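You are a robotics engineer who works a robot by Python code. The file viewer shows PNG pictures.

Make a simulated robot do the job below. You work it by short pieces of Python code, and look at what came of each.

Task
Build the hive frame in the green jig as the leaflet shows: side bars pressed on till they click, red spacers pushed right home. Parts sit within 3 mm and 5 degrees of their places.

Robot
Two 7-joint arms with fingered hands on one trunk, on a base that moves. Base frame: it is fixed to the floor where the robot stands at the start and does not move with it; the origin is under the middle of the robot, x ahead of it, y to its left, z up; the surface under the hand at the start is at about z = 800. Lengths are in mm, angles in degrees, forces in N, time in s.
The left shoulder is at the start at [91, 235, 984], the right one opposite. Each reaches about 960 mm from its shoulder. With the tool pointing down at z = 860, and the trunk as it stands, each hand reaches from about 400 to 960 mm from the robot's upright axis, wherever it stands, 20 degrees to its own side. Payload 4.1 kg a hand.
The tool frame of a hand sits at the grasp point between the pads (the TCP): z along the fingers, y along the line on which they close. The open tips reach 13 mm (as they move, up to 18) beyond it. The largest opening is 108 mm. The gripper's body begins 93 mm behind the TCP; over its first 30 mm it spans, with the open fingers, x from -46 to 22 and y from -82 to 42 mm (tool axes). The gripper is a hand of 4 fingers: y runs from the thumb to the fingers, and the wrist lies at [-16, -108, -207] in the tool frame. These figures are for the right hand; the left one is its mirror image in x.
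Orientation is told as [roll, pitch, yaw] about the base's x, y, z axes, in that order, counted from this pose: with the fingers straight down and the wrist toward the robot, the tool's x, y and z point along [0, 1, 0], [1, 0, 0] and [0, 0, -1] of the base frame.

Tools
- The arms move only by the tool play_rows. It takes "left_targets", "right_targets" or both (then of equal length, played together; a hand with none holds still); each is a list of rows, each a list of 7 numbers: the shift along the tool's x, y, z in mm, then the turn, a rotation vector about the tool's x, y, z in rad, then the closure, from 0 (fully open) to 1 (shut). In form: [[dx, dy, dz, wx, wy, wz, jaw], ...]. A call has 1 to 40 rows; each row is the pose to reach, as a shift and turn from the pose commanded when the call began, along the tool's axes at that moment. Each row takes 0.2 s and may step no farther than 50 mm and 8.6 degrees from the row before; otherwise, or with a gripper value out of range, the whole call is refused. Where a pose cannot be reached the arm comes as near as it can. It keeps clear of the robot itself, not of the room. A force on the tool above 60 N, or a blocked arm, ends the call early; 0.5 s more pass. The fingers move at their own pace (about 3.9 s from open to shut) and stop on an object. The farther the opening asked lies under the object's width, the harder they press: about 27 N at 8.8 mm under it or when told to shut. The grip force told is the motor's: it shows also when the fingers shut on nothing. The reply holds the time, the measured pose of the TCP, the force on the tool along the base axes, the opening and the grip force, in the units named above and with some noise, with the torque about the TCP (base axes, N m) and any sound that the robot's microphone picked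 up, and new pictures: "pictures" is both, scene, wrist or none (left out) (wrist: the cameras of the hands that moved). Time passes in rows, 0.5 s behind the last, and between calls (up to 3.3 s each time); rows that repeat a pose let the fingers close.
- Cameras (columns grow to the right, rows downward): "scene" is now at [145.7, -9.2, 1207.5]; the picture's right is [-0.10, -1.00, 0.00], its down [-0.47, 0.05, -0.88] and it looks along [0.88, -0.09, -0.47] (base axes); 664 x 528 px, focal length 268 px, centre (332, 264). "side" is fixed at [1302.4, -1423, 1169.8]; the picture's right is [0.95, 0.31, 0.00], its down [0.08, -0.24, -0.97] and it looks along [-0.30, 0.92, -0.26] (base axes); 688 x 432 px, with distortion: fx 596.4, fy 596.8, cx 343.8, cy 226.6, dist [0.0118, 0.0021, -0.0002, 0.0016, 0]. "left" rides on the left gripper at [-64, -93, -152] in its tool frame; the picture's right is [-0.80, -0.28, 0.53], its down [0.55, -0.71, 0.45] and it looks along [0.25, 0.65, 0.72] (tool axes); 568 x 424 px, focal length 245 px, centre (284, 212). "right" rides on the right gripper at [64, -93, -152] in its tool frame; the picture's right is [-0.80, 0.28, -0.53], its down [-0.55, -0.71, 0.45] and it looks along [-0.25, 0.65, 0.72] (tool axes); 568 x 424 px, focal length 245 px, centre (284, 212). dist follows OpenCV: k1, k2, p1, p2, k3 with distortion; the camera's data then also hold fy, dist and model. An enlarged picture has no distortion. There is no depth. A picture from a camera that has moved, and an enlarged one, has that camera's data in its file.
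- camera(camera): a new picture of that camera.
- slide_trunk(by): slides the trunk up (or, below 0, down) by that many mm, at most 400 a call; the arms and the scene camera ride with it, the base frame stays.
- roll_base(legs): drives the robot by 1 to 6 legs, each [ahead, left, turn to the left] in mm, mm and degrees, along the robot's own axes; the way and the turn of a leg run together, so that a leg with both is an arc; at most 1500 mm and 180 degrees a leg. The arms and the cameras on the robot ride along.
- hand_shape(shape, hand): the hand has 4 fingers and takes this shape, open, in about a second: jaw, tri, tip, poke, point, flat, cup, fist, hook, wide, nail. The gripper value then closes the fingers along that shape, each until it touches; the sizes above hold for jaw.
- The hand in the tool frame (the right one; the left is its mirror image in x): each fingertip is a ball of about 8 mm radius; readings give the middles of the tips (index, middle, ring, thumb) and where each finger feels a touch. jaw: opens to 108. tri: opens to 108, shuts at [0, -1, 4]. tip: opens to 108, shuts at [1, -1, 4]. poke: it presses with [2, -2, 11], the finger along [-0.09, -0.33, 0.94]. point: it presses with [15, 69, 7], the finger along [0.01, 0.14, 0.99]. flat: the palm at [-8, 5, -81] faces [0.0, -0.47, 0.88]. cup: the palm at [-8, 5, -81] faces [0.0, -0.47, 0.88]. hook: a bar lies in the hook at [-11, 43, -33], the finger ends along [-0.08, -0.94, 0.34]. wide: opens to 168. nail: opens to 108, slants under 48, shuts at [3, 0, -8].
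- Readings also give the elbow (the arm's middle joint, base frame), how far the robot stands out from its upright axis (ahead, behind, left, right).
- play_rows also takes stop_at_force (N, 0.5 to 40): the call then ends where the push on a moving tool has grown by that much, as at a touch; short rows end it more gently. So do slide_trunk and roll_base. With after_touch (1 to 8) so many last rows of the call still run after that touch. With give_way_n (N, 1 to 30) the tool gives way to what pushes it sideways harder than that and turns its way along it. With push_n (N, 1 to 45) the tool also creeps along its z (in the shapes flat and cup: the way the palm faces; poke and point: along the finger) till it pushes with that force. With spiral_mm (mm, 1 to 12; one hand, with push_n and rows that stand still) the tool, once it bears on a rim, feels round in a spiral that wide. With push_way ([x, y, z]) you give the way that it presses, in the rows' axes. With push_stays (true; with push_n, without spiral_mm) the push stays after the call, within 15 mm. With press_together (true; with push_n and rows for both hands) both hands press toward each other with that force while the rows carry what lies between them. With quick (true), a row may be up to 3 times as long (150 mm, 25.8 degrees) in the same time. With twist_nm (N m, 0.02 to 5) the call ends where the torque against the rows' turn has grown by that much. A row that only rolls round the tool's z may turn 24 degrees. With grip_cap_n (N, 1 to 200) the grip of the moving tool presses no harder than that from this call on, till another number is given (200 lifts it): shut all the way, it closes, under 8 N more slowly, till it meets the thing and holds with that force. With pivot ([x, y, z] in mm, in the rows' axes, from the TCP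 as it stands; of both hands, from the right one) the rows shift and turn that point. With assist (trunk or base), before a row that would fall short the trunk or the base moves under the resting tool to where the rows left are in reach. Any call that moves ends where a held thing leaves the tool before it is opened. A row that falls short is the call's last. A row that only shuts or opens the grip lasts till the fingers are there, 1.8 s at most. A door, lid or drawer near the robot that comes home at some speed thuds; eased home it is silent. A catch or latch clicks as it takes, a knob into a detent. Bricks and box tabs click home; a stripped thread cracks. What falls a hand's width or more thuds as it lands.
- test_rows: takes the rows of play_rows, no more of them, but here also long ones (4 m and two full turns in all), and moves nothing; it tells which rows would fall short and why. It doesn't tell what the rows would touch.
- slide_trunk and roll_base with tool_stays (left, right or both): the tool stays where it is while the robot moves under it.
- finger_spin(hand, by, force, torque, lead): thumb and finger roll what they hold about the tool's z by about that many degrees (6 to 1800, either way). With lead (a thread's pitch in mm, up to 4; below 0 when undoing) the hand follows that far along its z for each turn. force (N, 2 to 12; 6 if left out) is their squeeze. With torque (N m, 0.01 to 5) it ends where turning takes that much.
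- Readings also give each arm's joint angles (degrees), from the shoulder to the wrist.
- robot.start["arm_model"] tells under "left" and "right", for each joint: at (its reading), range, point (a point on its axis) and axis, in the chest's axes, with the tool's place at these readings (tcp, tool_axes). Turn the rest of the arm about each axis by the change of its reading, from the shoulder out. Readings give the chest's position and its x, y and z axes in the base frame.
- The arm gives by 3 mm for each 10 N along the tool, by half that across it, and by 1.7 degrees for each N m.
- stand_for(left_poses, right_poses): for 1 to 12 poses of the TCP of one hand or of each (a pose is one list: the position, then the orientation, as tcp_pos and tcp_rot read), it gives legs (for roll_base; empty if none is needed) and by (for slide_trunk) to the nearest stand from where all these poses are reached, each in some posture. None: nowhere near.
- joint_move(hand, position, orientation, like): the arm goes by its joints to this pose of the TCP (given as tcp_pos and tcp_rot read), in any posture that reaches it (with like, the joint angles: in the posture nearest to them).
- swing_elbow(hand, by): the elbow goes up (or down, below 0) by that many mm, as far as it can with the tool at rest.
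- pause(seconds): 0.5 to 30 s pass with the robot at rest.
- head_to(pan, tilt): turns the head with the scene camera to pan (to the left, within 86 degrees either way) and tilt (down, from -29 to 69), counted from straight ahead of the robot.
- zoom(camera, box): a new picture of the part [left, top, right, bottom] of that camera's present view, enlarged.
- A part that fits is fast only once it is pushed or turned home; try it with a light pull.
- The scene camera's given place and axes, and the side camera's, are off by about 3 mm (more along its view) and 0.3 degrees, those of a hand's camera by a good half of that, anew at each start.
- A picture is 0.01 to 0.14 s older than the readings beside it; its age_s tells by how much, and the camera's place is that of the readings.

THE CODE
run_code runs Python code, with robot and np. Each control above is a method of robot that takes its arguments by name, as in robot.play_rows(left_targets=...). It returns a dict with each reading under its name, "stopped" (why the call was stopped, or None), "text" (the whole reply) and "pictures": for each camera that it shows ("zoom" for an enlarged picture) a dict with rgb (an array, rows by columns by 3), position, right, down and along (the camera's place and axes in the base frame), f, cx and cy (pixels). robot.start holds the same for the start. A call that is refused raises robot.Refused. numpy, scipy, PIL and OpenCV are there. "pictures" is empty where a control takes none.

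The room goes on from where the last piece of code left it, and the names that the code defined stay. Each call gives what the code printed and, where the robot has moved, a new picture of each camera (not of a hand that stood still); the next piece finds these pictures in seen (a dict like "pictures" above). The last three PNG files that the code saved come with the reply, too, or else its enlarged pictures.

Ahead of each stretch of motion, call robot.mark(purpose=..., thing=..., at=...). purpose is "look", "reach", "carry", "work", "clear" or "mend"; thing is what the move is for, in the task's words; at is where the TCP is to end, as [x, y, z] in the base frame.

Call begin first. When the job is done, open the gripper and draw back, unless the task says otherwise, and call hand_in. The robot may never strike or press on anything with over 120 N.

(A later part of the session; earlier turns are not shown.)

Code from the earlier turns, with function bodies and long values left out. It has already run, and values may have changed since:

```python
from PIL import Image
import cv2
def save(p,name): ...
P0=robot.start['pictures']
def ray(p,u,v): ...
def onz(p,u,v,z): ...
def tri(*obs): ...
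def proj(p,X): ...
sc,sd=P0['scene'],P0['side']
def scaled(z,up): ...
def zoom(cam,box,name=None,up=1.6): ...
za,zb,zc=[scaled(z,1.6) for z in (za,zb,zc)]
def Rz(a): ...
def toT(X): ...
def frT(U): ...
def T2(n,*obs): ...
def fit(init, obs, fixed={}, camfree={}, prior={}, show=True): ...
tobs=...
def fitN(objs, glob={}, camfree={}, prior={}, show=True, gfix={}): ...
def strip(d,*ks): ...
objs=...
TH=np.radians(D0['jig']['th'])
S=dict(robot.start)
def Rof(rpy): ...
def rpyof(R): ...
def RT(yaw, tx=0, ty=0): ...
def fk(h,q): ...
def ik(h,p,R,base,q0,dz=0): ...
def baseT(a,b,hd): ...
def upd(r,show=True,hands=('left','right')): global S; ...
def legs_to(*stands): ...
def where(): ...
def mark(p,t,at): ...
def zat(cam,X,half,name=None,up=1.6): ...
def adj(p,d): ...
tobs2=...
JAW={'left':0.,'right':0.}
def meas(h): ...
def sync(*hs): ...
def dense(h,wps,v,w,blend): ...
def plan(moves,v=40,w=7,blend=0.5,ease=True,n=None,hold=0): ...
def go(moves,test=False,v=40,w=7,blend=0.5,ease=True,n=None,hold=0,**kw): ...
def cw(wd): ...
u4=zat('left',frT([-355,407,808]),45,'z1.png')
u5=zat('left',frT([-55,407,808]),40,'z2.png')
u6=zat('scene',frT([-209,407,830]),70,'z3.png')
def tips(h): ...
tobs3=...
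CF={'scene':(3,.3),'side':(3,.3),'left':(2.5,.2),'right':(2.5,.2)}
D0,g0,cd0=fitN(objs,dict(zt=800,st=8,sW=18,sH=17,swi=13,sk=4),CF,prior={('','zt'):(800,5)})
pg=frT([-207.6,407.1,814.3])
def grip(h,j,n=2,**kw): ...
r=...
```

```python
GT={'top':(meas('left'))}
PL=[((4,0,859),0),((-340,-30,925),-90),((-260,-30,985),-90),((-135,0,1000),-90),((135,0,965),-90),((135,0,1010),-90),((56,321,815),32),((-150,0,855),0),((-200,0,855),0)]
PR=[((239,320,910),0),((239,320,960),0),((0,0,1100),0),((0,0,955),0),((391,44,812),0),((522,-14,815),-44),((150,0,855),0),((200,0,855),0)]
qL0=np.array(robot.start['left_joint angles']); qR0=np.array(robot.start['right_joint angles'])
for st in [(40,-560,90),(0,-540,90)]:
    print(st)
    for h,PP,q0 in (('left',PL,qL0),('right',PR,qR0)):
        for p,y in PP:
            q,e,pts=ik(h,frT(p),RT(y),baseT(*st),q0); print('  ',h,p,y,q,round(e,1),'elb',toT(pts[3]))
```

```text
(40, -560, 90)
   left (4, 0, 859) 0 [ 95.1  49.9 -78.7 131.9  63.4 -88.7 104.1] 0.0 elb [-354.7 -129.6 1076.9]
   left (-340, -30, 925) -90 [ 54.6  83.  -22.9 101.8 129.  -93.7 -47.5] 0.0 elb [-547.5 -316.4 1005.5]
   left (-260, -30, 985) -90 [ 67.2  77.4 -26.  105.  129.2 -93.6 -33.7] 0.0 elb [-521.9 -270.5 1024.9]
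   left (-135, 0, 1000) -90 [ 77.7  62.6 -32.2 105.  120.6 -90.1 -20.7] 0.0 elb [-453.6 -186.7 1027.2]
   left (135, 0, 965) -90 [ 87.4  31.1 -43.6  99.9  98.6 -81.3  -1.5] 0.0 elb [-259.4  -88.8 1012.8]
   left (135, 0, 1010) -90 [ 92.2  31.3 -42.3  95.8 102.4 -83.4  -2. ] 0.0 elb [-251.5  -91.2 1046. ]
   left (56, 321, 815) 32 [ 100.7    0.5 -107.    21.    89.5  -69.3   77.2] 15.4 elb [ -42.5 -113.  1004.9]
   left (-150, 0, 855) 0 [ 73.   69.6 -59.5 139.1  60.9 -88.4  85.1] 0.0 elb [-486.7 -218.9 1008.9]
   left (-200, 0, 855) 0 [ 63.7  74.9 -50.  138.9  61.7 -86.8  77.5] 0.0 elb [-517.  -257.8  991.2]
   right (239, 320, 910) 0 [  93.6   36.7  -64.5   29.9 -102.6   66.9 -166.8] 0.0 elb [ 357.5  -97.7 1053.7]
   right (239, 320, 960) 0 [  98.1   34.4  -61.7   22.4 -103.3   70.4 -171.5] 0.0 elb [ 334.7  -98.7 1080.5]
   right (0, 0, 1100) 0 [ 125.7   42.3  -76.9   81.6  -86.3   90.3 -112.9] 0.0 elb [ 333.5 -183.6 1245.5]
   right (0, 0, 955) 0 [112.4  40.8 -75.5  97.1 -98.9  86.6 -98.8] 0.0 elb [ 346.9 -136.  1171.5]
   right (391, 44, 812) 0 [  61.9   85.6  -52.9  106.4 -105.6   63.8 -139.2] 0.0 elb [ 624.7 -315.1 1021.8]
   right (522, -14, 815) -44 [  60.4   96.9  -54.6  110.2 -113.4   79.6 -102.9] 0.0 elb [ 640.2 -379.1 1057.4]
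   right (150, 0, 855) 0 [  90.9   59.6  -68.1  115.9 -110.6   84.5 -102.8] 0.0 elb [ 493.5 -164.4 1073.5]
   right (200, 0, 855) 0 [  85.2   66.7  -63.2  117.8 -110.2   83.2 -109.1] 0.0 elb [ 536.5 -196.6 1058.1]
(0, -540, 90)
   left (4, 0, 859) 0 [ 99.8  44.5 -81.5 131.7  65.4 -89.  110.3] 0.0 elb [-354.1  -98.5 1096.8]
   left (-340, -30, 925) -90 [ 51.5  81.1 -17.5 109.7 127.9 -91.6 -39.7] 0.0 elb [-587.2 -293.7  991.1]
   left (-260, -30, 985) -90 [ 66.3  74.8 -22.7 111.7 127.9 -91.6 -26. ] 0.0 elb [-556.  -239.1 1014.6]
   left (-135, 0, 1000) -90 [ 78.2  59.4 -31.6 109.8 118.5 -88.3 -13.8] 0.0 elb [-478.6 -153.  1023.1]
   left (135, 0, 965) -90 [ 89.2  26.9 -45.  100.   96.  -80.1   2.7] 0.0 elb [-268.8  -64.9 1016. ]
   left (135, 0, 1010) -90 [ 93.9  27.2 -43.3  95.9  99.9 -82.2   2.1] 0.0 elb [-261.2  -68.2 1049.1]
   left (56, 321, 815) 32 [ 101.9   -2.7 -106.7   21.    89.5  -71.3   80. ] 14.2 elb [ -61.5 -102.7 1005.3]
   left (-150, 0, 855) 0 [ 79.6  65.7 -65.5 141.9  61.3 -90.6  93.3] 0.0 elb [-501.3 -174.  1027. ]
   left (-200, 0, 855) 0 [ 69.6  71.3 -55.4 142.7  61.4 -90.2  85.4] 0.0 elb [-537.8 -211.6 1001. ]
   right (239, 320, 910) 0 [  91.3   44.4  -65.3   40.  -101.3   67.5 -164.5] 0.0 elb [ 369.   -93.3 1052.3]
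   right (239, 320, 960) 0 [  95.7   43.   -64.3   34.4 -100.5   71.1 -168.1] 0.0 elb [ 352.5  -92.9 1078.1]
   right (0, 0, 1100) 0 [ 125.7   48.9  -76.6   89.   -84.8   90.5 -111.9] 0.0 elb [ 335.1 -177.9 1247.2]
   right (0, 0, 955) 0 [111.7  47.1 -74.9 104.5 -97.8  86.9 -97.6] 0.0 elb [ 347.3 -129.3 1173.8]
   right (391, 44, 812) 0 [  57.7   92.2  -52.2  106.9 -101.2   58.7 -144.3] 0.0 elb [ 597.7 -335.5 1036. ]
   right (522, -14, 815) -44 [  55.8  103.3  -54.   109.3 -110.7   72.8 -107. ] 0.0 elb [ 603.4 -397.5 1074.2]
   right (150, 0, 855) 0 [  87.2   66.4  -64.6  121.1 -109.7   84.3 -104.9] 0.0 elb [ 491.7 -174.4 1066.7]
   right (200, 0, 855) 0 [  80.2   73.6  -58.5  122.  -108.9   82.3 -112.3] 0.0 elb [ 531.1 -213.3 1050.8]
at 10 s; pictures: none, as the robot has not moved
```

```python
sync('left')
pc=frT([-410,300,1110])
mv={'left':[(frT([-208,407,870]),RT(-180)),(frT([-290,400,1095]),RT(-145)),(pc,RT(-88))]}
go(mv,test=True)
stands=[(-1030,-260,28),(-600,-590,74),(110,-550,90)]
L=legs_to(*stands); print(L)
x,y,hd=S['robot x, y, heading']; 
for l in L:
    for k in range(40):
        d=Rz(np.radians(hd+l[2]/80))@[l[0]/40,l[1]/40,0]; x+=d[0]; y+=d[1]; hd+=l[2]/40
        if k%8==7:
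            c=np.array([x,y,0]); R=Rz(np.radians(hd))
            print(toT(c)[:2],round(hd-np.degrees(TH)),'corner',round(np.linalg.norm(toT(c)[:2]-[-655,-127])),'bar',toT(c+R@[533,120,0])[:2],'rh',toT(c+R@[680,-297,0])[:2],'lelb',toT(c+R@[360,500,0])[:2],'relb',toT(c+R@[330,-520,0])[:2])
```

```text
18 every row is in reach
left fingertips at the last pose, as now bent (base frame): [[729.0, -5.0, 1106.0], [739.0, 11.0, 1106.0], [747.0, 26.0, 1110.0], [702.0, 21.0, 1107.0]]
[[-198.4, -388.9, 26.14], [14.5, -556.7, 46.0], [138.9, -699.8, 16.0]]
[-972.7   82.6] 7 corner 381 bar [-458.6  267.4] rh [-261.3 -128.3] lelb [-677.2  623.2] relb [-581.1 -392.7]
[-998.7   -0.8] 12 corner 366 bar [-503.6  230.2] rh [-271.  -145.9] lelb [-753.7  564.5] relb [-565.4 -438.4]
[-1017.    -86.1] 18 corner 364 bar [-545.  189.] rh [-279.1 -164.3] lelb [-824.5  499.2] relb [-545.6 -482.4]
[-1027.5  -172.8] 23 corner 375 bar [-582.5  144.2] rh [-285.5 -183.4] lelb [-889.1  427.6] relb [-521.9 -524.5]
[-1030.  -260.] 28 corner 398 bar [-615.7   96.2] rh [-290.1 -203. ] lelb [-946.9  350.5] relb [-494.5 -564.2]
[-967.6 -352.2] 37 corner 385 bar [-615.6   65.7] rh [-246.4 -177.6] lelb [-983.2  263.8] relb [-390.4 -566.8]
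[-891.3 -433.1] 46 corner 387 bar [-610.7   35.6] rh [-207.3 -145.5] lelb [-1005.1   172.4] relb [-287.2 -552.8]
[-803.1 -500.9] 56 corner 402 bar [-600.9    6.7] rh [-173.8 -107.6] lelb [-1012.2    78.6] relb [-187.6 -522.4]
[-705.1 -553.6] 65 corner 430 bar [-586.7  -20.3] rh [-146.8  -64.8] lelb [-1004.2   -15. ] relb [ -94.1 -476.4]
[-600.  -590.1] 74 corner 466 bar [-568.4  -44.6] rh [-127.   -18.3] lelb [-981.4 -106.2] relb [  -9.2 -416.2]
[-457.5 -598. ] 77 corner 511 bar [-456.5  -51.6] rh [-17.3  -0.7] lelb [-865.3 -136.1] relb [ 122.7 -391.4]
[-314.8 -597.9] 80 corner 581 bar [-344.3  -52.3] rh [91.4 23.1] lelb [-747.8 -159.6] relb [ 252.9 -359.2]
[-172.4 -589.9] 84 corner 669 bar [-232.2  -46.8] rh [198.5  52.8] lelb [-629.2 -176.4] relb [ 381.1 -319.9]
[ -30.6 -573.9] 87 corner 768 bar [-120.7  -35. ] rh [303.9  88.5] lelb [-509.8 -186.5] relb [ 507.  -273.4]
[ 110. -550.] 90 corner 874 bar [-10. -17.] rh [407. 130.] lelb [-390. -190.] relb [ 630. -220.]
at 10 s; pictures: scene, side
```

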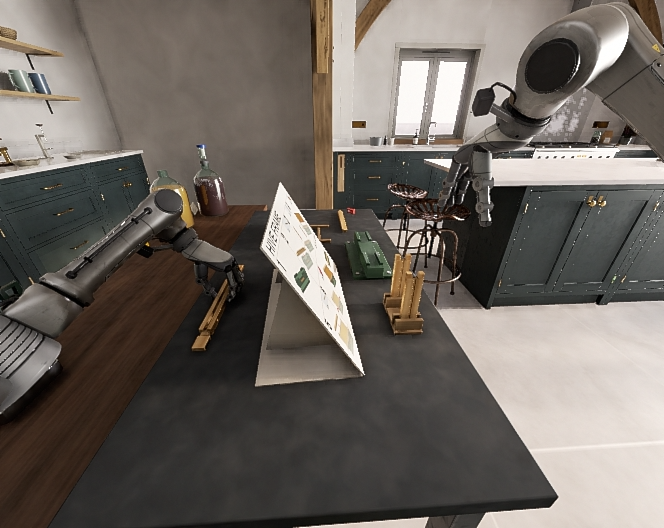

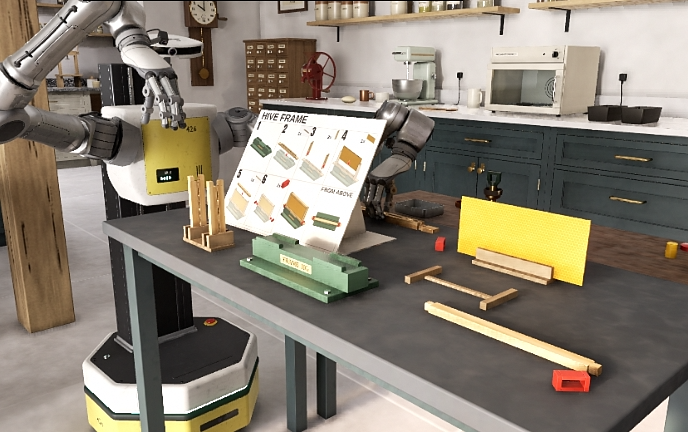

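```python
mark('carry','top bar',frT([4,0,859]))
r=go(mv); print(S['left_elbow'],S['left_joint angles'],S['stands out'])
```

```text
t 14.3 stopped: None
   left_touch : [[-10.1, 11.9, 4.7], [9.9, 11.6, 4.2], [27.2, 12.0, 0.6], [1.7, -14.3, 2.6]]
   left joints allow a turn about the tool's z of : [150.0, -130.0]
   left T [-409.9  299.1 1111. ] yaw,ra,rb [-88.    0.1   0. ] F [-0.1  0.4 -0.2] M [-0.01, -0.01, -0.02] w 21.8 gf 16.2
[717.4, 383.2, 1182.3] [110.4, 62.8, -55.6, 120.9, 94.1, -101.5, 83.2] [688.0, 289.0, 512.0, 603.0]
at 14 s; pictures: scene, left, side
```

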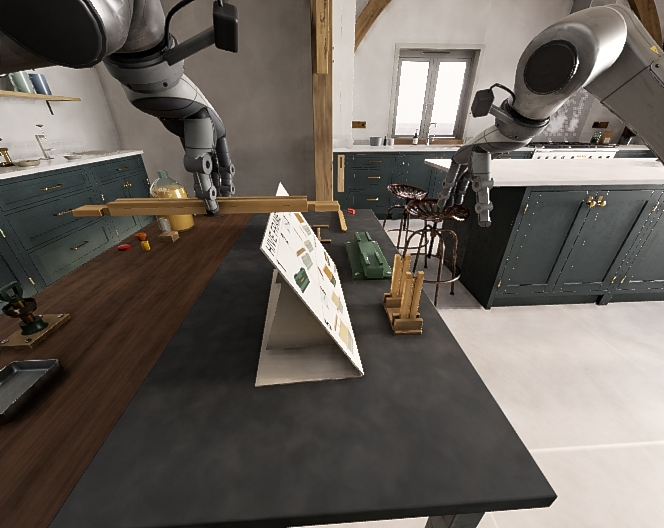

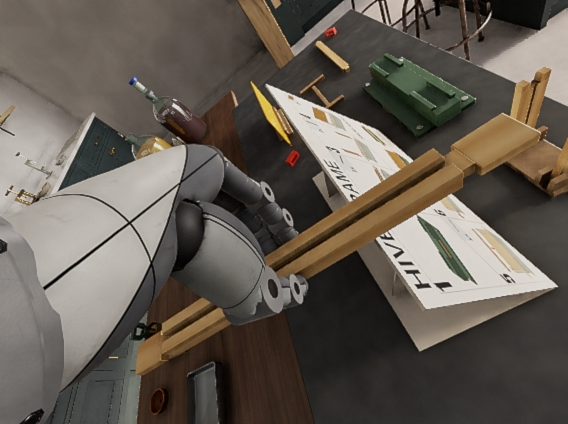

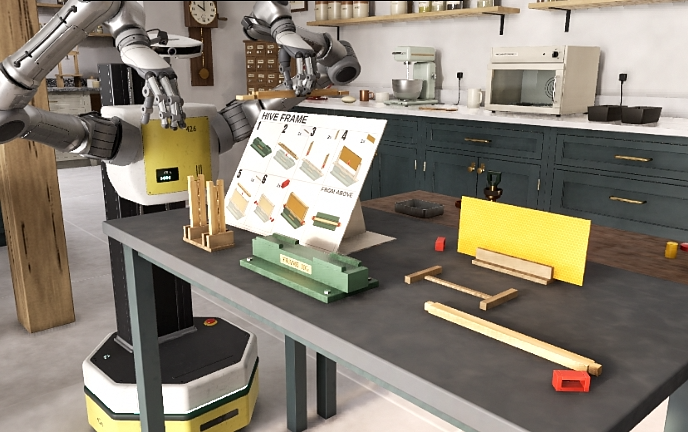

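```python
w1=zat('left',frT([-140,0,830]),90)
L=legs_to((-1060,-260,28),(-620,-610,74),(110,-555,90)); print(L)
mark('carry','top bar',frT([4,0,859]))
r=upd(robot.roll_base(legs=L)); print(where()); sync()
```

```text
[[-227.7, -381.1, 26.14], [5.0, -577.6, 46.0], [156.6, -717.6, 16.0]]
t 21.9 stopped: stopped in leg 1: the robot was blocked (the scanner: something stands in the base's way); the commanded pose is now the measured one
   left_touch : [[-8.7, 11.6, 3.8], [9.7, 11.9, 3.8], [26.8, 12.1, 0.2], [0.9, -14.0, 2.1]]
   stops so far : 1
   stopped in leg 1 : the robot was blocked (the scanner: something stands in the base's way); the commanded pose is now the measured one
   left T [-609.1  134.2 1110.9] yaw,ra,rb [-65.9   0.   -0.1] F [ 0.2 -0.3 -0.6] M [0.02, 0.0, 0.01] w 22.5 gf 17.3
   right T [-373.7 -207.4 1064.1] yaw,ra,rb [-65.6   0.    0.1] F [-0.6 -0.4 -0.5] M [-0.0, 0.02, -0.01] w 108.0 gf 0.0
[-1044.   -190.5    24.3]
at 22 s; pictures: scene, right, left, side, 065_zoom.png
```

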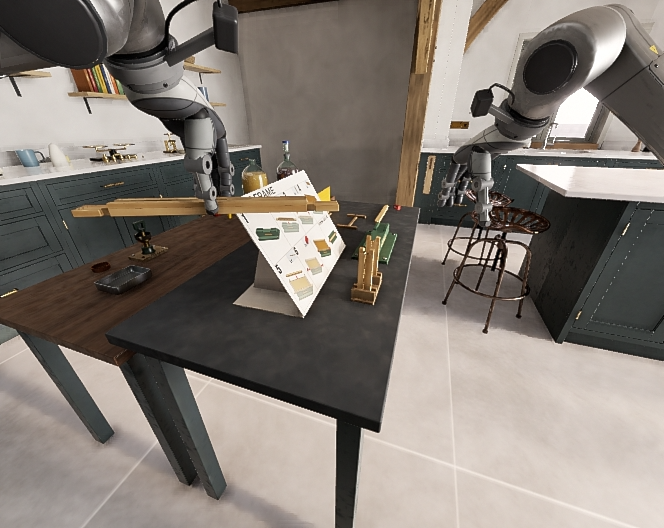

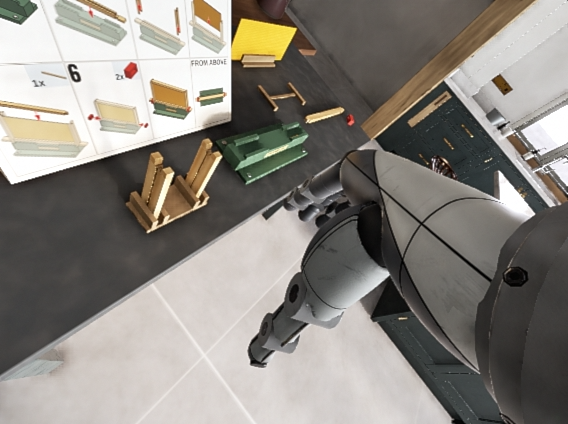

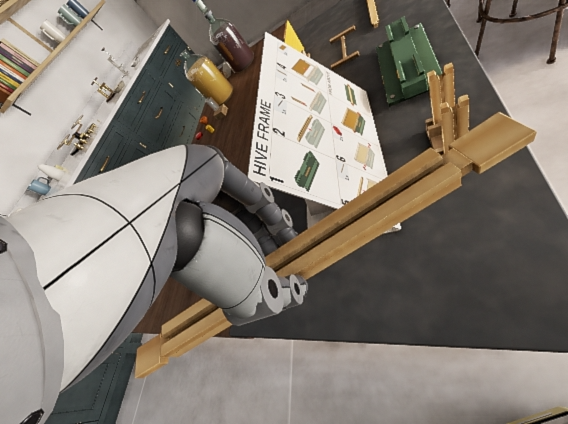

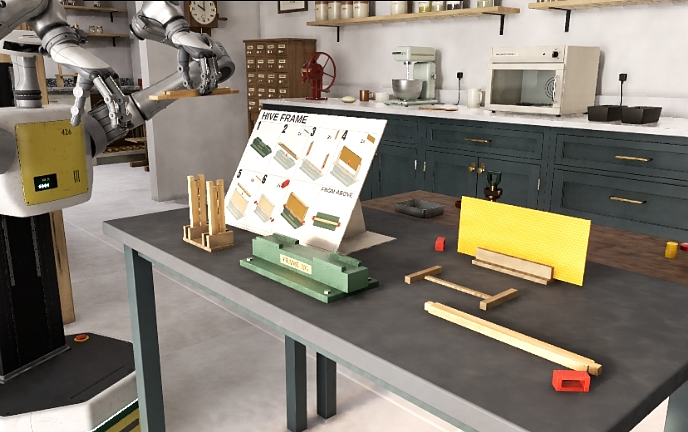

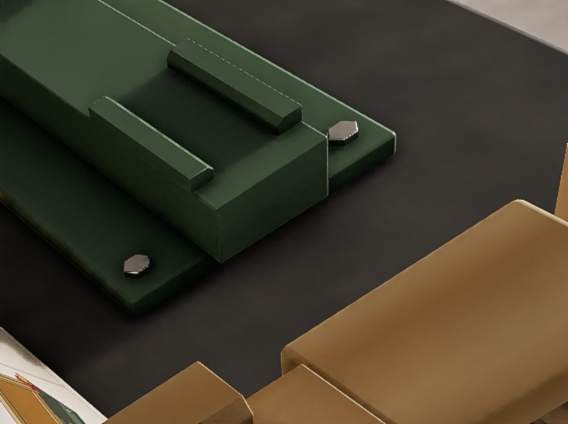

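```python
mark('look','the way to the jig',S['left_tcp_pos'])
r=upd(robot.head_to(pan=-82,tilt=55),hands=[])
hp=r['pictures']['scene']
def grid(p,z=0,name='z1.png',ar=range(-2000,1001,250),br=range(-2500,501,250)):
    q=scaled(p,1.6); im=q['rgb'].copy()
    for a in ar:
        for b in br:
            X=frT([a,b,z])
            if (X-q['position'])@q['along']<100: continue
            u,v=proj(q,X)[0]
            if 0<u<im.shape[1] and 0<v<im.shape[0]:
                cv2.circle(im,(int(u),int(v)),2,(255,0,0),-1); cv2.putText(im,f'{a//10},{b//10}',(int(u)+3,int(v)),0,0.33,(0,0,255),1)
    Image.fromarray(im).save(name)
grid(hp)
```

```text
t 23.8 stopped: None
   left_touch : [[-10.2, 11.9, 3.8], [10.0, 12.6, 3.7], [26.0, 12.1, 0.0], [1.6, -13.7, 2.1]]
   stops so far : 1
at 24 s; pictures: scene, side, z1.png
```

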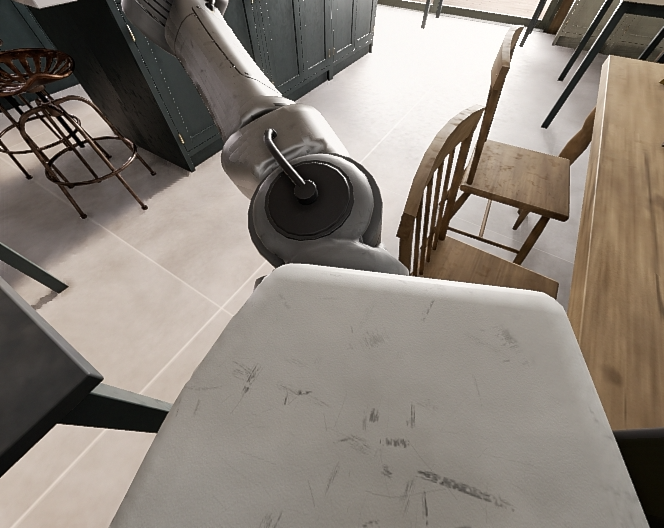

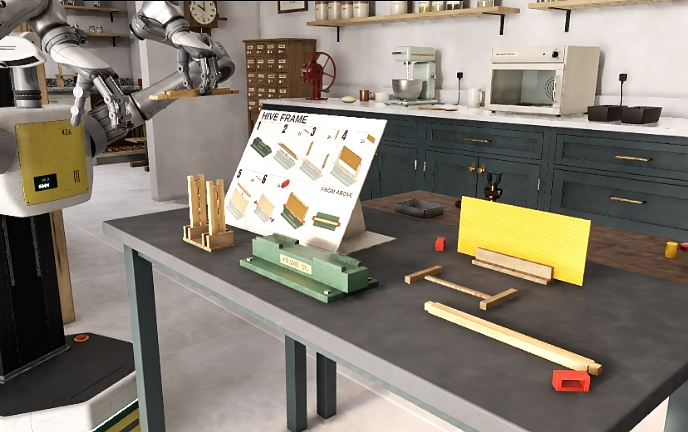

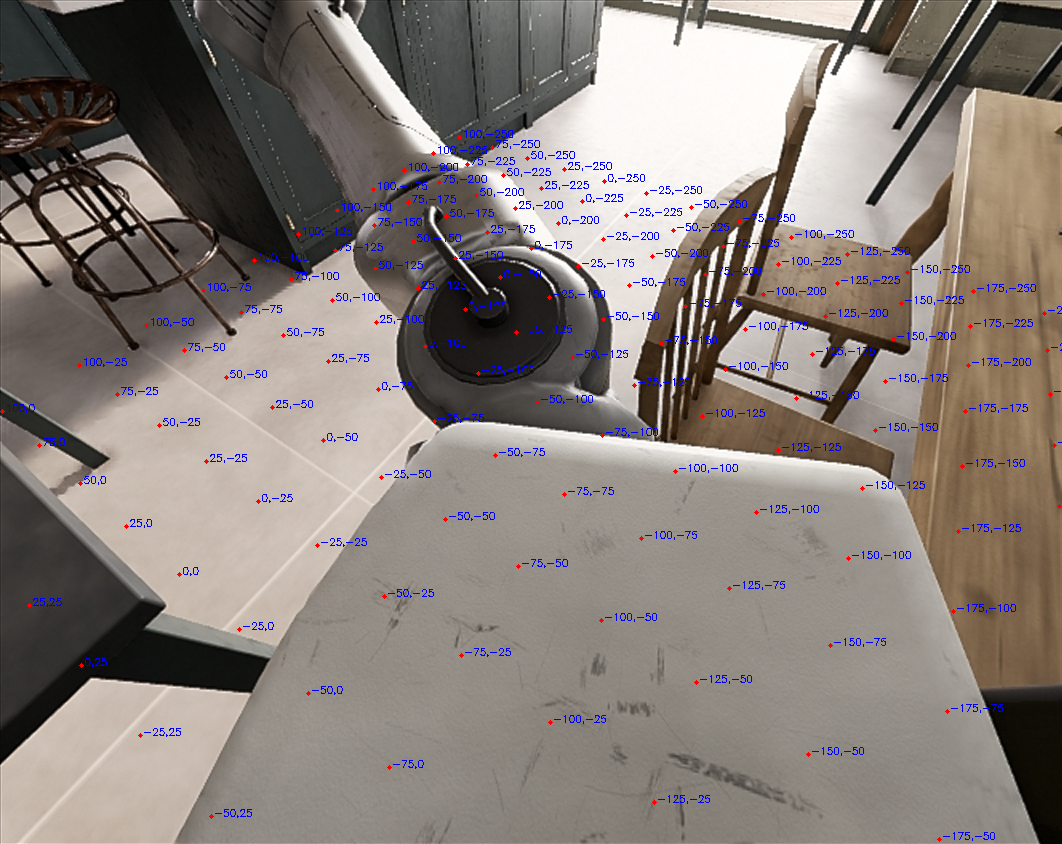

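```python
print('cam',toT(hp['position']))
for z in (850,900,950):
    print(z,'near post',toT(onz(hp,400,236,z)),'far post',toT(onz(hp,484,106,z)),'mid',toT(onz(hp,428,150,z)),'ch2',toT(onz(hp,503,60,z)),toT(onz(hp,520,27,z)))
for z in (430,460,490):
    print(z,'seat2',[toT(onz(hp,u,v,z))[:2] for u,v in [(462,186),(568,217),(569,160),(486,141)]],'seat1 far',[toT(onz(hp,u,v,z))[:2] for u,v in [(447,237),(558,283)]])
print('dining',toT(onz(hp,610,56,750)),toT(onz(hp,570,300,750)),toT(onz(hp,640,430,750)))
print('corner',toT(onz(hp,103,377,800)),'leg right',toT(onz(hp,66,288,0)))
sd2=seen['side']
c1=zoom('scene',[380,10,600,290],'z1.png')
c2=zoom('side',[0,220,200,432],'z2.png')
x,_=tri((sd2,128,262),(P0['scene'],424,465)); print(toT(x),_)
for z in (300,330,360): print(z,[ (onz(P0['side'],u,v,z))[:2] for u,v in [(2,385),(36,397),(72,397),(132,388),(181,358),(166,331),(135,325)]])
```

```text
cam [-958.6 -227.2 1168.9]
850 near post [-902.  -518.5  850. ] far post [ -903.3 -1022.6   850. ] mid [-854.5 -766.2  850. ] ch2 [ -875.9 -1359.4   850. ] [ -856.5 -1739.9   850. ]
900 near post [-910.9 -472.8  900. ] far post [-912.  -897.9  900. ] mid [-870.8 -681.7  900. ] ch2 [ -888.9 -1181.9   900. ] [ -872.5 -1502.8   900. ]
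950 near post [-919.7 -427.1  950. ] far post [-920.6 -773.1  950. ] mid [-887.1 -597.2  950. ] ch2 [ -901.8 -1004.4   950. ] [ -888.5 -1265.6   950. ]
430 seat2 [array([ -934.6, -1300.9]), array([-1334.6, -1339.5]), array([-1299.2, -1753.3]), array([ -932.8, -1706.5])] seat1 far [array([-973.5, -989.5]), array([-1339.,  -992.])]
460 seat2 [array([ -935.6, -1257.3]), array([-1319.4, -1294.3]), array([-1285.3, -1691.3]), array([ -933.8, -1646.4])] seat1 far [array([-972.9, -958.6]), array([-1323.5,  -961. ])]
490 seat2 [array([ -936.5, -1213.7]), array([-1304.1, -1249.2]), array([-1271.5, -1629.4]), array([ -934.9, -1586.4])] seat1 far [array([-972.3, -927.6]), array([-1308.1,  -929.9])]
dining [-1220.8 -2007.5   750. ] [-1196.3  -633.9   750. ] [-1295.6  -467.4   750. ]
corner [-667.4 -135.8  800. ] leg right [515.7 -83.3   0. ]
[-620.4  -67.3  696.4] [22.6, 22.6]
300 [array([ -92.6, -266.8]), array([  49.6, -288.8]), array([ 143.5, -259. ]), array([ 269.9, -168.8]), array([300.8,  30.2]), array([141.5, 186.4]), array([  9. , 195.9])]
330 [array([ -44.4, -306.7]), array([  92.8, -327.9]), array([ 183.5, -299.1]), array([ 305.5, -212. ]), array([335.4, -19.9]), array([181.5, 130.9]), array([ 53.6, 140.1])]
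360 [array([   3.7, -346.5]), array([ 136., -367.]), array([ 223.4, -339.3]), array([ 341.1, -255.3]), array([369.9, -70. ]), array([221.5,  75.4]), array([98.2, 84.2])]
at 24 s; pictures: z1.png, z2.png
```

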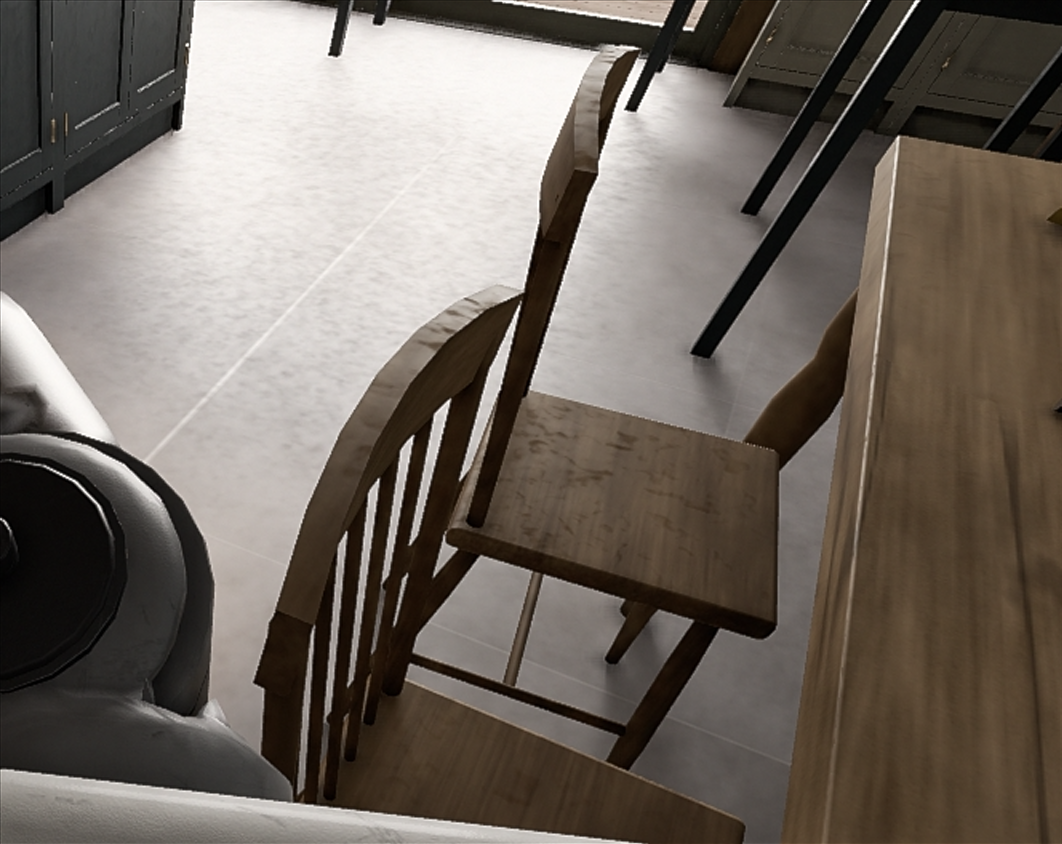

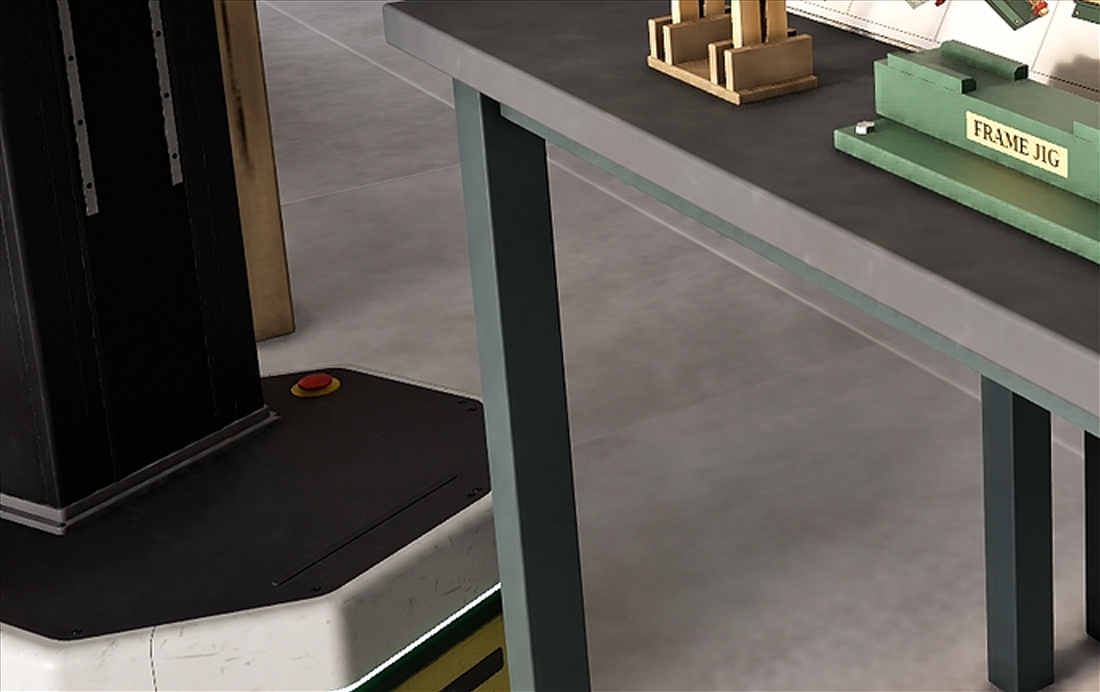

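```python
def inbase(p,b):
    R=Rz(np.radians(b[2])); q=dict(p); q['position']=R.T@(np.array(p['position'])-[b[0],b[1],0])
    for k in ('right','down','along'): q[k]=R.T@np.array(p[k])
    return q
B3=S['robot x, y, heading']; print(B3)
A=lambda p: adj(p,cd0[p.get('cam','side')])
q1=inbase(A(za),[2,1,0]); q2=inbase(A(sd),[192,158.8,-28.3]); q3=inbase(A(c2),B3)
print(tri((q1,257,488),(q2,210,323),(q3,316,386)))
zb_=tri((q1,257,488),(q2,210,323),(q3,316,386))[0][2]
print('black top',[onz(q3,u,v,zb_)[:2] for u,v in [(0,621),(70,640),(335,592),(490,492),(480,402),(350,366)]])
print('black top1',[onz(q1,u,v,zb_)[:2] for u,v in [(46,550),(42,610),(132,633),(300,606),(385,538),(358,490)]])
for dz in (20,60,100):
    print(dz,'outer',[onz(q1,u,v,zb_-dz)[:2] for u,v in [(27,617),(128,643),(402,545)]],[onz(q1,u,v,zb_-dz)[:2] for u,v in [(30,662),(406,588)]])
print('column',[onz(q3,u,v,zb_)[:2] for u,v in [(62,533),(280,420)]],onz(q1,64,559,zb_))
# leg edges as vertical planes
def vline(*obs):
    A_=[];b_=[]
    for p,u,v in obs:
        o,d=ray(p,u,v); n=np.array([-d[1],d[0]]); n/=np.linalg.norm(n); A_.append(n); b_.append(n@o[:2])
    x=np.linalg.lstsq(np.array(A_),np.array(b_),rcond=None)[0]; return toT([*x,0])[:2]
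for u,v in [(480,380),(510,380),(568,380)]:
    o,d=ray(A(c2),u,v); o=toT(o); d=d@Rz(TH); print([ (o+d*(b-o[1])/d[1])[:2] for b in (-110,-100,-60,-50)])
for u,v in [(418,490),(449,490)]:
    o,d=ray(sc,u,v); o=toT(o); d=d@Rz(TH); print([ (o+d*(a-o[0])/d[0])[:2] for a in (-630,-600,-570)])
```

```text
[-76.4, -94.4, -5.9]
(array([-84.7, 202.9, 252.5]), [0.3, 2.7, 2.8])
black top [array([  21.1, -236.1]), array([ 100.2, -232.2]), array([243.5, -88.5]), array([241.6, 103.3]), array([ 96.7, 248.9]), array([-94.7, 259.9])]
black top1 [array([-250.6,  -92.8]), array([-108.5, -236.9]), array([  60. , -246.4]), array([ 236.9, -113.4]), array([235.7, 108.1]), array([ 89.2, 250.7])]
20 outer [array([-143.8, -233. ]), array([  47.2, -243.3]), array([252.7, 128.8])] [array([ -44. , -322.2]), array([334.4,   9.6])]
60 outer [array([-205.2, -182.1]), array([  -6. , -192.9]), array([208.3, 195. ])] [array([-101.1, -275.1]), array([293.4,  70.8])]
100 outer [array([-266.5, -131.3]), array([ -59.2, -142.5]), array([163.8, 261.3])] [array([-158.2, -228.1]), array([252.4, 131.9])]
column [array([ -61.3, -114.3]), array([-61. , 133.6])] [-200.  -107.3  252.5]
[array([-574.7, -110. ]), array([-600.4, -100. ]), array([-703.1,  -60. ]), array([-728.8,  -50. ])]
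[array([-516.7, -110. ]), array([-541.3, -100. ]), array([-639.7,  -60. ]), array([-664.3,  -50. ])]
[array([-414.1, -110. ]), array([-436.8, -100. ]), array([-527.6,  -60. ]), array([-550.3,  -50. ])]
[array([-630. ,  -45.9]), array([-600. ,  -50.5]), array([-570. ,  -55.1])]
[array([-630. ,  -87.3]), array([-600. ,  -96.5]), array([-570. , -105.8])]
at 24 s; pictures: none, as the robot has not moved
```

```python
c1a=adj(c1,cd0['scene'])
foot=onz(c1a,612,662,0); print('foot',toT(foot))
for h in (400,420,440,460,480,500):
    C=np.array([onz(c1a,u,v,h) for u,v in [(446,528),(778,625),(779,450),(528,390)]])
    n=(C[2]-C[1]+C[3]-C[0]); n/=np.linalg.norm(n); c=C.mean(0)
    m=foot-2*n*((foot-c)@n); uv=proj(c1a,m)[0]
    # line of near leg
    a=np.array([706,627.]); b=np.array([620,765.]); d=(b-a)/np.linalg.norm(b-a)
    print(h,'near foot',toT(m)[:2],'off line px',round(float(d[0]*(uv-a)[1]-d[1]*(uv-a)[0]),1),'seat',toT(C)[:,:2].round().tolist())
    # back top symmetric
    for z in np.arange(780,960,2.):
        p1=onz(c1a,586,170,z); p2=onz(c1a,625,47,z)
        if ((p1+p2)/2-c)@n<0: print('    top z',z,toT(p1)[:2],toT(p2)[:2],'chair1',toT(onz(c1a,292,618,z))[:2],toT(onz(c1a,512,290,z))[:2],toT(onz(c1a,360,410,z))[:2],'seat1 far',toT(onz(c1a,405,682,h))[:2],toT(onz(c1a,744,818,h))[:2]); break
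s3=robot.camera(camera='side')['pictures']['side']; grid(s3,ar=range(-5000,1001,500),br=range(-1000,4001,500))
grid(P0['scene'],name='z2.png',ar=range(-1000,3001,500),br=range(-2000,3001,500))
```

```text
foot [-1301.9 -1704.3     0. ]
400 near foot [-1309.7 -1478.8] off line px 36.4 seat [[-925.0, -1345.0], [-1358.0, -1388.0], [-1319.0, -1825.0], [-934.0, -1784.0]]
    top z 840.0 [ -894.7 -1343.9] [ -848.6 -1798.9] chair1 [-894.3 -580.5] [ -897.9 -1042.5] [-852.9 -801.5] seat1 far [ -971.6 -1023.6] [-1356.6 -1032.7]
420 near foot [-1312.2 -1408.6] off line px 27.9 seat [[-926.0, -1316.0], [-1347.0, -1358.0], [-1309.0, -1784.0], [-934.0, -1744.0]]
    top z 848.0 [ -896.3 -1316.8] [ -851.3 -1760.7] chair1 [-895.9 -572. ] [ -899.4 -1022.7] [-855.5 -787.5] seat1 far [ -971.3 -1002.9] [-1346.3 -1011.8]
440 near foot [-1314.6 -1338.4] off line px 18.9 seat [[-927.0, -1287.0], [-1337.0, -1327.0], [-1300.0, -1742.0], [-935.0, -1703.0]]
    top z 856.0 [ -897.9 -1289.6] [ -854.  -1722.4] chair1 [-897.4 -563.4] [ -900.9 -1002.9] [-858.1 -773.6] seat1 far [-971.  -982.2] [-1335.9  -990.9]
460 near foot [-1317.1 -1268.1] off line px 9.5 seat [[-928.0, -1258.0], [-1327.0, -1297.0], [-1291.0, -1701.0], [-936.0, -1663.0]]
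    top z 866.0 [ -899.8 -1255.6] [ -857.3 -1674.6] chair1 [-899.4 -552.7] [-902.8 -978.1] [-861.3 -756.2] seat1 far [-970.6 -961.5] [-1325.6  -970. ]
480 near foot [-1319.5 -1197.9] off line px -0.4 seat [[-929.0, -1229.0], [-1316.0, -1267.0], [-1281.0, -1659.0], [-936.0, -1622.0]]
    top z 874.0 [ -901.4 -1228.5] [ -860.  -1636.4] chair1 [-901.  -544.1] [-904.3 -958.3] [-863.9 -742.2] seat1 far [-970.3 -940.8] [-1315.2  -949. ]
500 near foot [-1321.9 -1127.7] off line px -10.9 seat [[-930.0, -1200.0], [-1306.0, -1237.0], [-1272.0, -1617.0], [-937.0, -1582.0]]
    top z 882.0 [ -902.9 -1201.3] [ -862.7 -1598.1] chair1 [-902.6 -535.6] [-905.7 -938.4] [-866.5 -728.3] seat1 far [-970.  -920.1] [-1304.9  -928.1]
at 24 s; pictures: z1.png, z2.png
```

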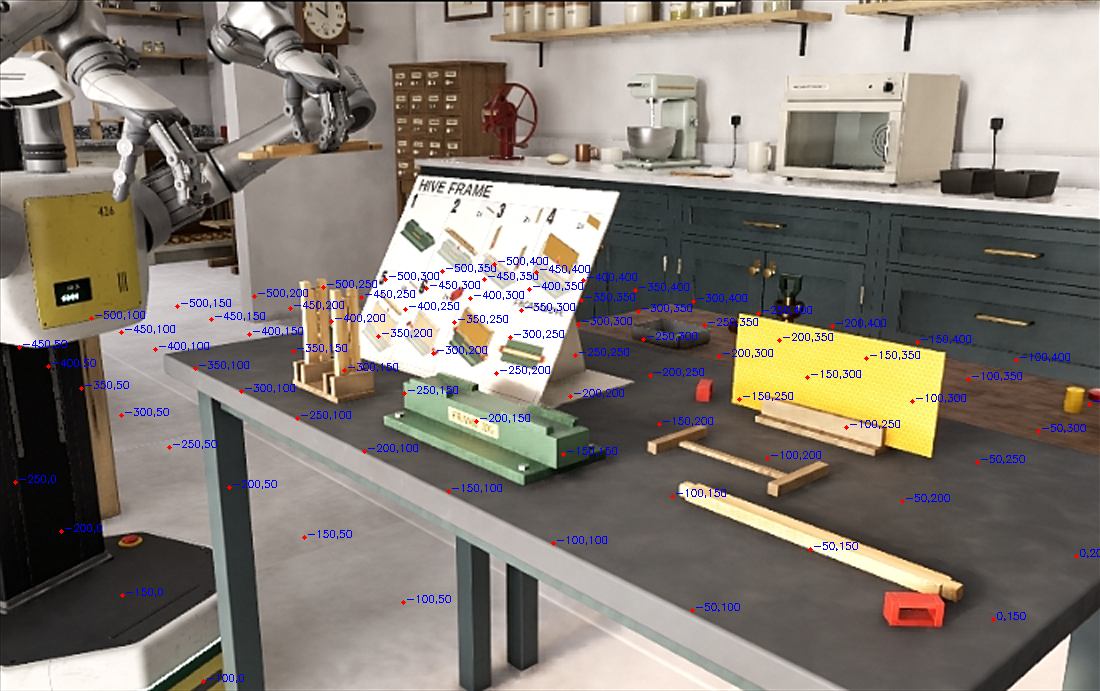

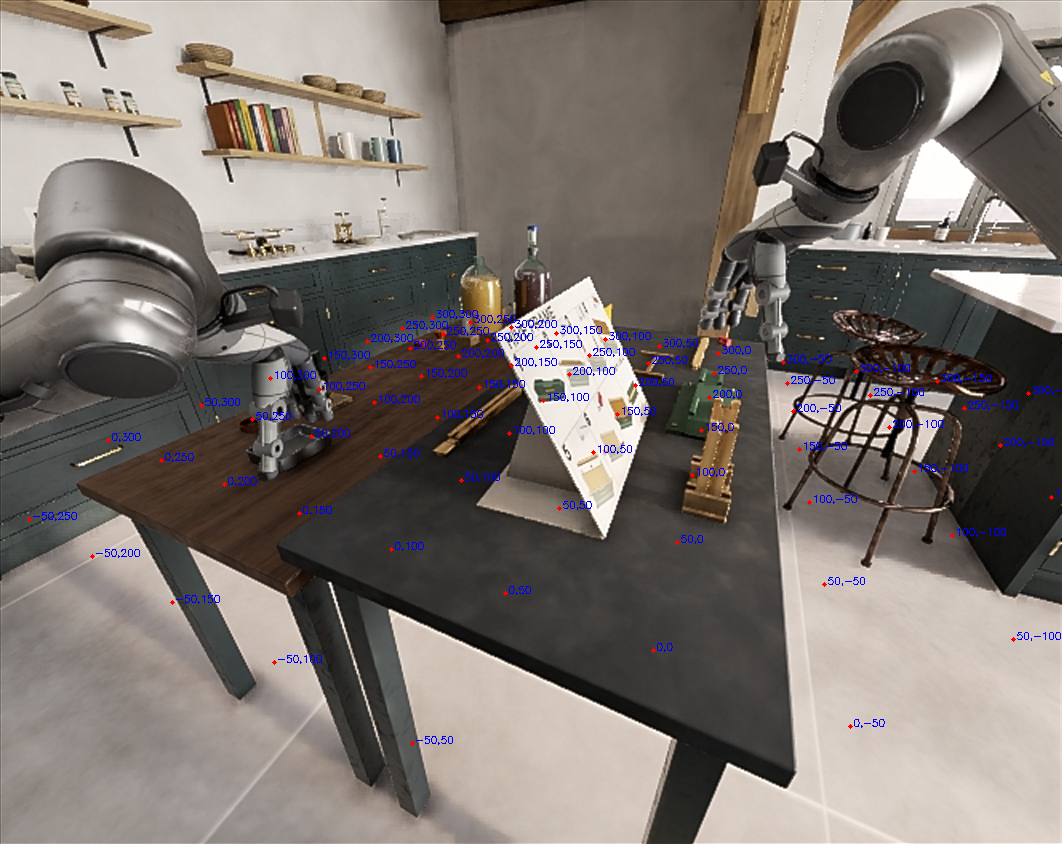

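```python
c3=zoom('scene',[370,0,664,180],up=1)
grid(c3,name='z1.png',ar=range(-4000,1501,500),br=range(-6000,-999,500))
print([toT(onz(c1a,u,v,0))[:2] for u,v in [(703,356),(750,214),(632,110),(336,55),(730,106),(880,135),(480,10)]])
c4=zoom('side',[0,0,260,260],up=1)
grid(c4,name='z2.png',ar=range(-8000,1501,500),br=range(-1000,4000,500))
print(toT(onz(c1a,897,137,760)),toT(onz(c1a,1060,162,760)))
```

```text
[array([-1284. , -3027.8]), array([-1283.3, -4108.8]), array([ -753.8, -4946.4]), array([  527.3, -4951.7]), array([-1087.2, -5220.4]), array([-1627.2, -5190.3]), array([  178.2, -6048.6])]
[-1212.6 -1967.6   760. ] [-1395.9 -1983.6   760. ]
at 24 s; pictures: z1.png, z2.png
```

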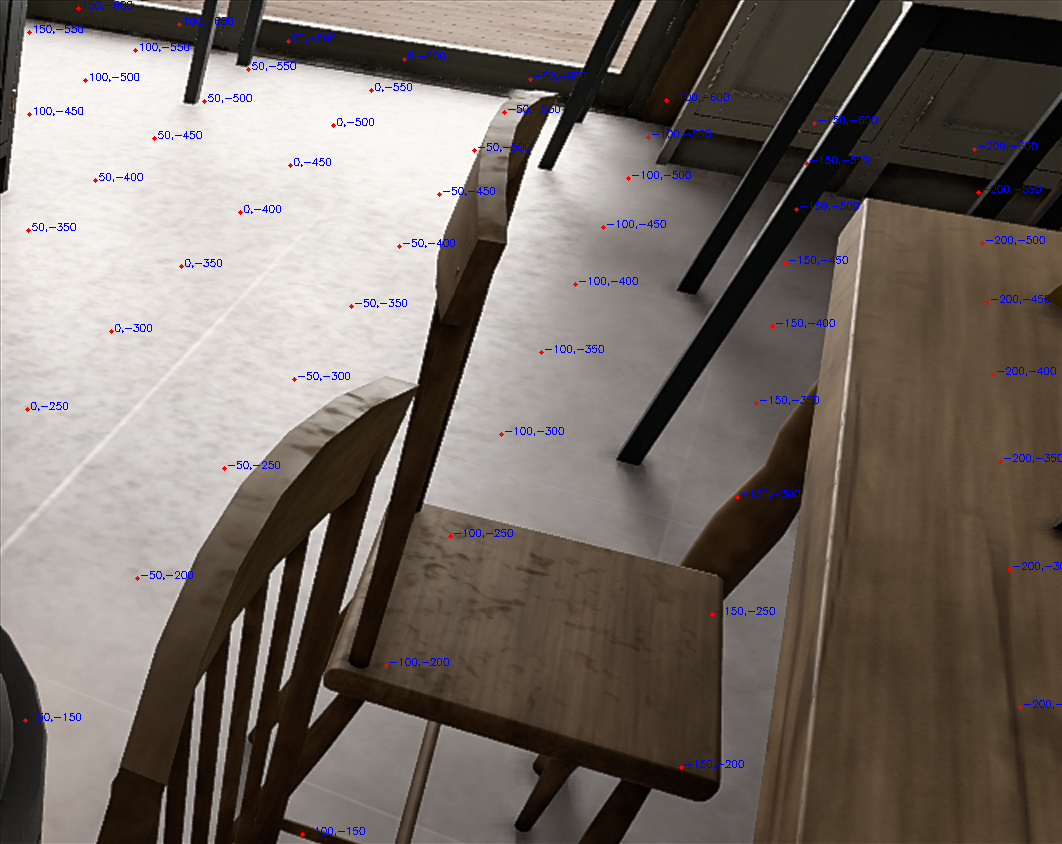

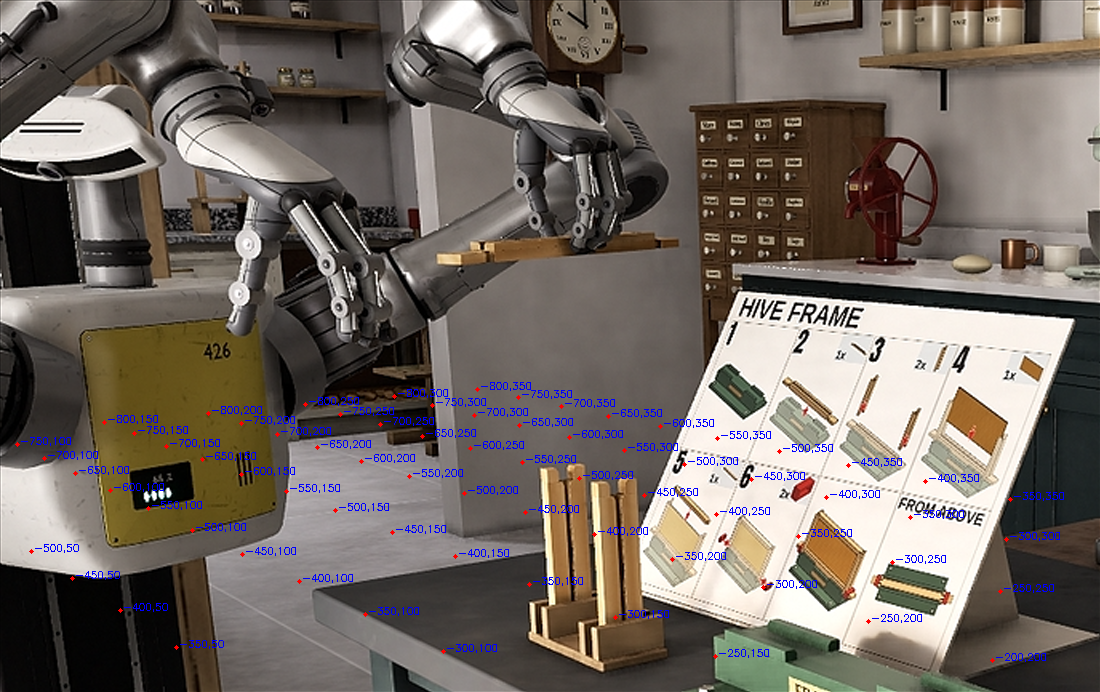

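```python
OBS={'leaf':(-478,229),'postNE':(-2008,164),'postSE':(-2042,-41),'postNW':(-2240,180),'leg':(-600,-100),'leg2':(-600,430),'chair':(-900,-500),'chairF':(-1320,-500)}
def simulate(L,obs=OBS):
    x,y,hd=S['robot x, y, heading']; best={}
    parts={'axis':[0,0],'bar':[533,300],'rh':[685,-297],'lelb':[350,500],'relb':[330,-600]}
    for l in L:
        for k in range(60):
            d=Rz(np.radians(hd+l[2]/120))@[l[0]/60,l[1]/60,0]; x+=d[0]; y+=d[1]; hd+=l[2]/60
            for pn,pp in parts.items():
                P=toT(np.array([x,y,0])+Rz(np.radians(hd))@[*pp,0])[:2]
                for on,oo in obs.items(): best[on,pn]=min(best.get((on,pn),1e9),np.linalg.norm(P-oo))
    for on in obs: print(on,{pn:int(best[on,pn]) for pn in parts})
L=legs_to((-1280,250,125),(-1900,830,175)); print(L); simulate(L)
```

```text
[[413.5, 393.0, 100.74], [853.8, -198.5, 50.0]]
leaf {'axis': 591, 'bar': 233, 'rh': 137, 'lelb': 504, 'relb': 86}
postNE {'axis': 650, 'bar': 392, 'rh': 1001, 'lelb': 140, 'relb': 1228}
postSE {'axis': 815, 'bar': 594, 'rh': 1191, 'lelb': 328, 'relb': 1397}
postNW {'axis': 733, 'bar': 437, 'rh': 1048, 'lelb': 187, 'relb': 1278}
leg {'axis': 420, 'bar': 431, 'rh': 307, 'lelb': 624, 'relb': 256}
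leg2 {'axis': 571, 'bar': 136, 'rh': 157, 'lelb': 344, 'relb': 106}
chair {'axis': 347, 'bar': 847, 'rh': 699, 'lelb': 922, 'relb': 425}
chairF {'axis': 423, 'bar': 1033, 'rh': 1083, 'lelb': 942, 'relb': 842}
at 24 s; pictures: none, as the robot has not moved
```

```python
OBS['dining']=(-1200,-467)
L=legs_to((-1370,170,105),(-1800,880,160)); print(L); simulate(L)
```

```text
[[202.4, 488.4, 80.74], [846.1, -169.1, 55.0]]
leaf {'axis': 659, 'bar': 233, 'rh': 87, 'lelb': 504, 'relb': 30}
postNE {'axis': 634, 'bar': 490, 'rh': 1055, 'lelb': 224, 'relb': 1229}
postSE {'axis': 704, 'bar': 692, 'rh': 1229, 'lelb': 431, 'relb': 1352}
postNW {'axis': 826, 'bar': 609, 'rh': 1210, 'lelb': 345, 'relb': 1416}
leg {'axis': 450, 'bar': 429, 'rh': 296, 'lelb': 624, 'relb': 180}
leg2 {'axis': 659, 'bar': 141, 'rh': 87, 'lelb': 344, 'relb': 30}
chair {'axis': 349, 'bar': 844, 'rh': 694, 'lelb': 921, 'relb': 420}
chairF {'axis': 421, 'bar': 1031, 'rh': 1078, 'lelb': 993, 'relb': 836}
dining {'axis': 324, 'bar': 935, 'rh': 954, 'lelb': 923, 'relb': 721}
at 24 s; pictures: none, as the robot has not moved
```

```python
def clear(L,tall,low):
    x,y,hd=where(); P=[]
    for l in L:
        for k in range(30):
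            d=Rz(np.radians(hd+l[2]/60))@[l[0]/30,l[1]/30,0]; x+=d[0]; y+=d[1]; hd+=l[2]/30; P.append((x,y,np.radians(hd)))
    P=np.array(P); c,s=np.cos(P[:,2]),np.sin(P[:,2]); m=1e9
    for pp in [(533,300),(685,-297),(350,510),(330,-600),(150,-450),(150,420)]:
        Q=P[:,:2]+np.c_[c*pp[0]-s*pp[1],s*pp[0]+c*pp[1]]
        m=min(m,np.linalg.norm(Q[:,None]-np.array(tall)[None],axis=2).min())
    return m,np.linalg.norm(P[5:,None,:2]-np.array(low)[None],axis=2).min()
tall=[OBS[k] for k in ('leaf','postNE','postSE','postNW')]; low=[OBS[k] for k in ('leg','leg2','chair','chairF','dining')]
res=[]
for a in range(-1500,-1150,40):
    for b in range(0,700,80):
        for h in range(60,160,10):
            L=legs_to((a,b,h),(-1900,900,170)); res.append((*clear(L,tall,low),a,b,h))
res.sort(reverse=True); print(np.array(res[:12]))
```

```text
[[  114.3   420.3 -1460.    480.    130. ]
 [  114.2   418.  -1220.    480.     90. ]
 [  113.5   420.7 -1220.    640.     80. ]
 [  113.    420.9 -1260.    560.     90. ]
 [  113.    421.2 -1380.    560.    110. ]
 [  112.4   424.7 -1460.    560.    120. ]
 [  111.8   415.9 -1180.    400.     90. ]
 [  111.7   413.3 -1220.    320.    110. ]
 [  111.3   414.4 -1380.    400.    130. ]
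 [  111.2   414.4 -1220.    400.    100. ]
 [  111.    416.6 -1380.    480.    120. ]
 [  110.9   424.6 -1300.    640.     90. ]]
at 24 s; pictures: none, as the robot has not moved
```

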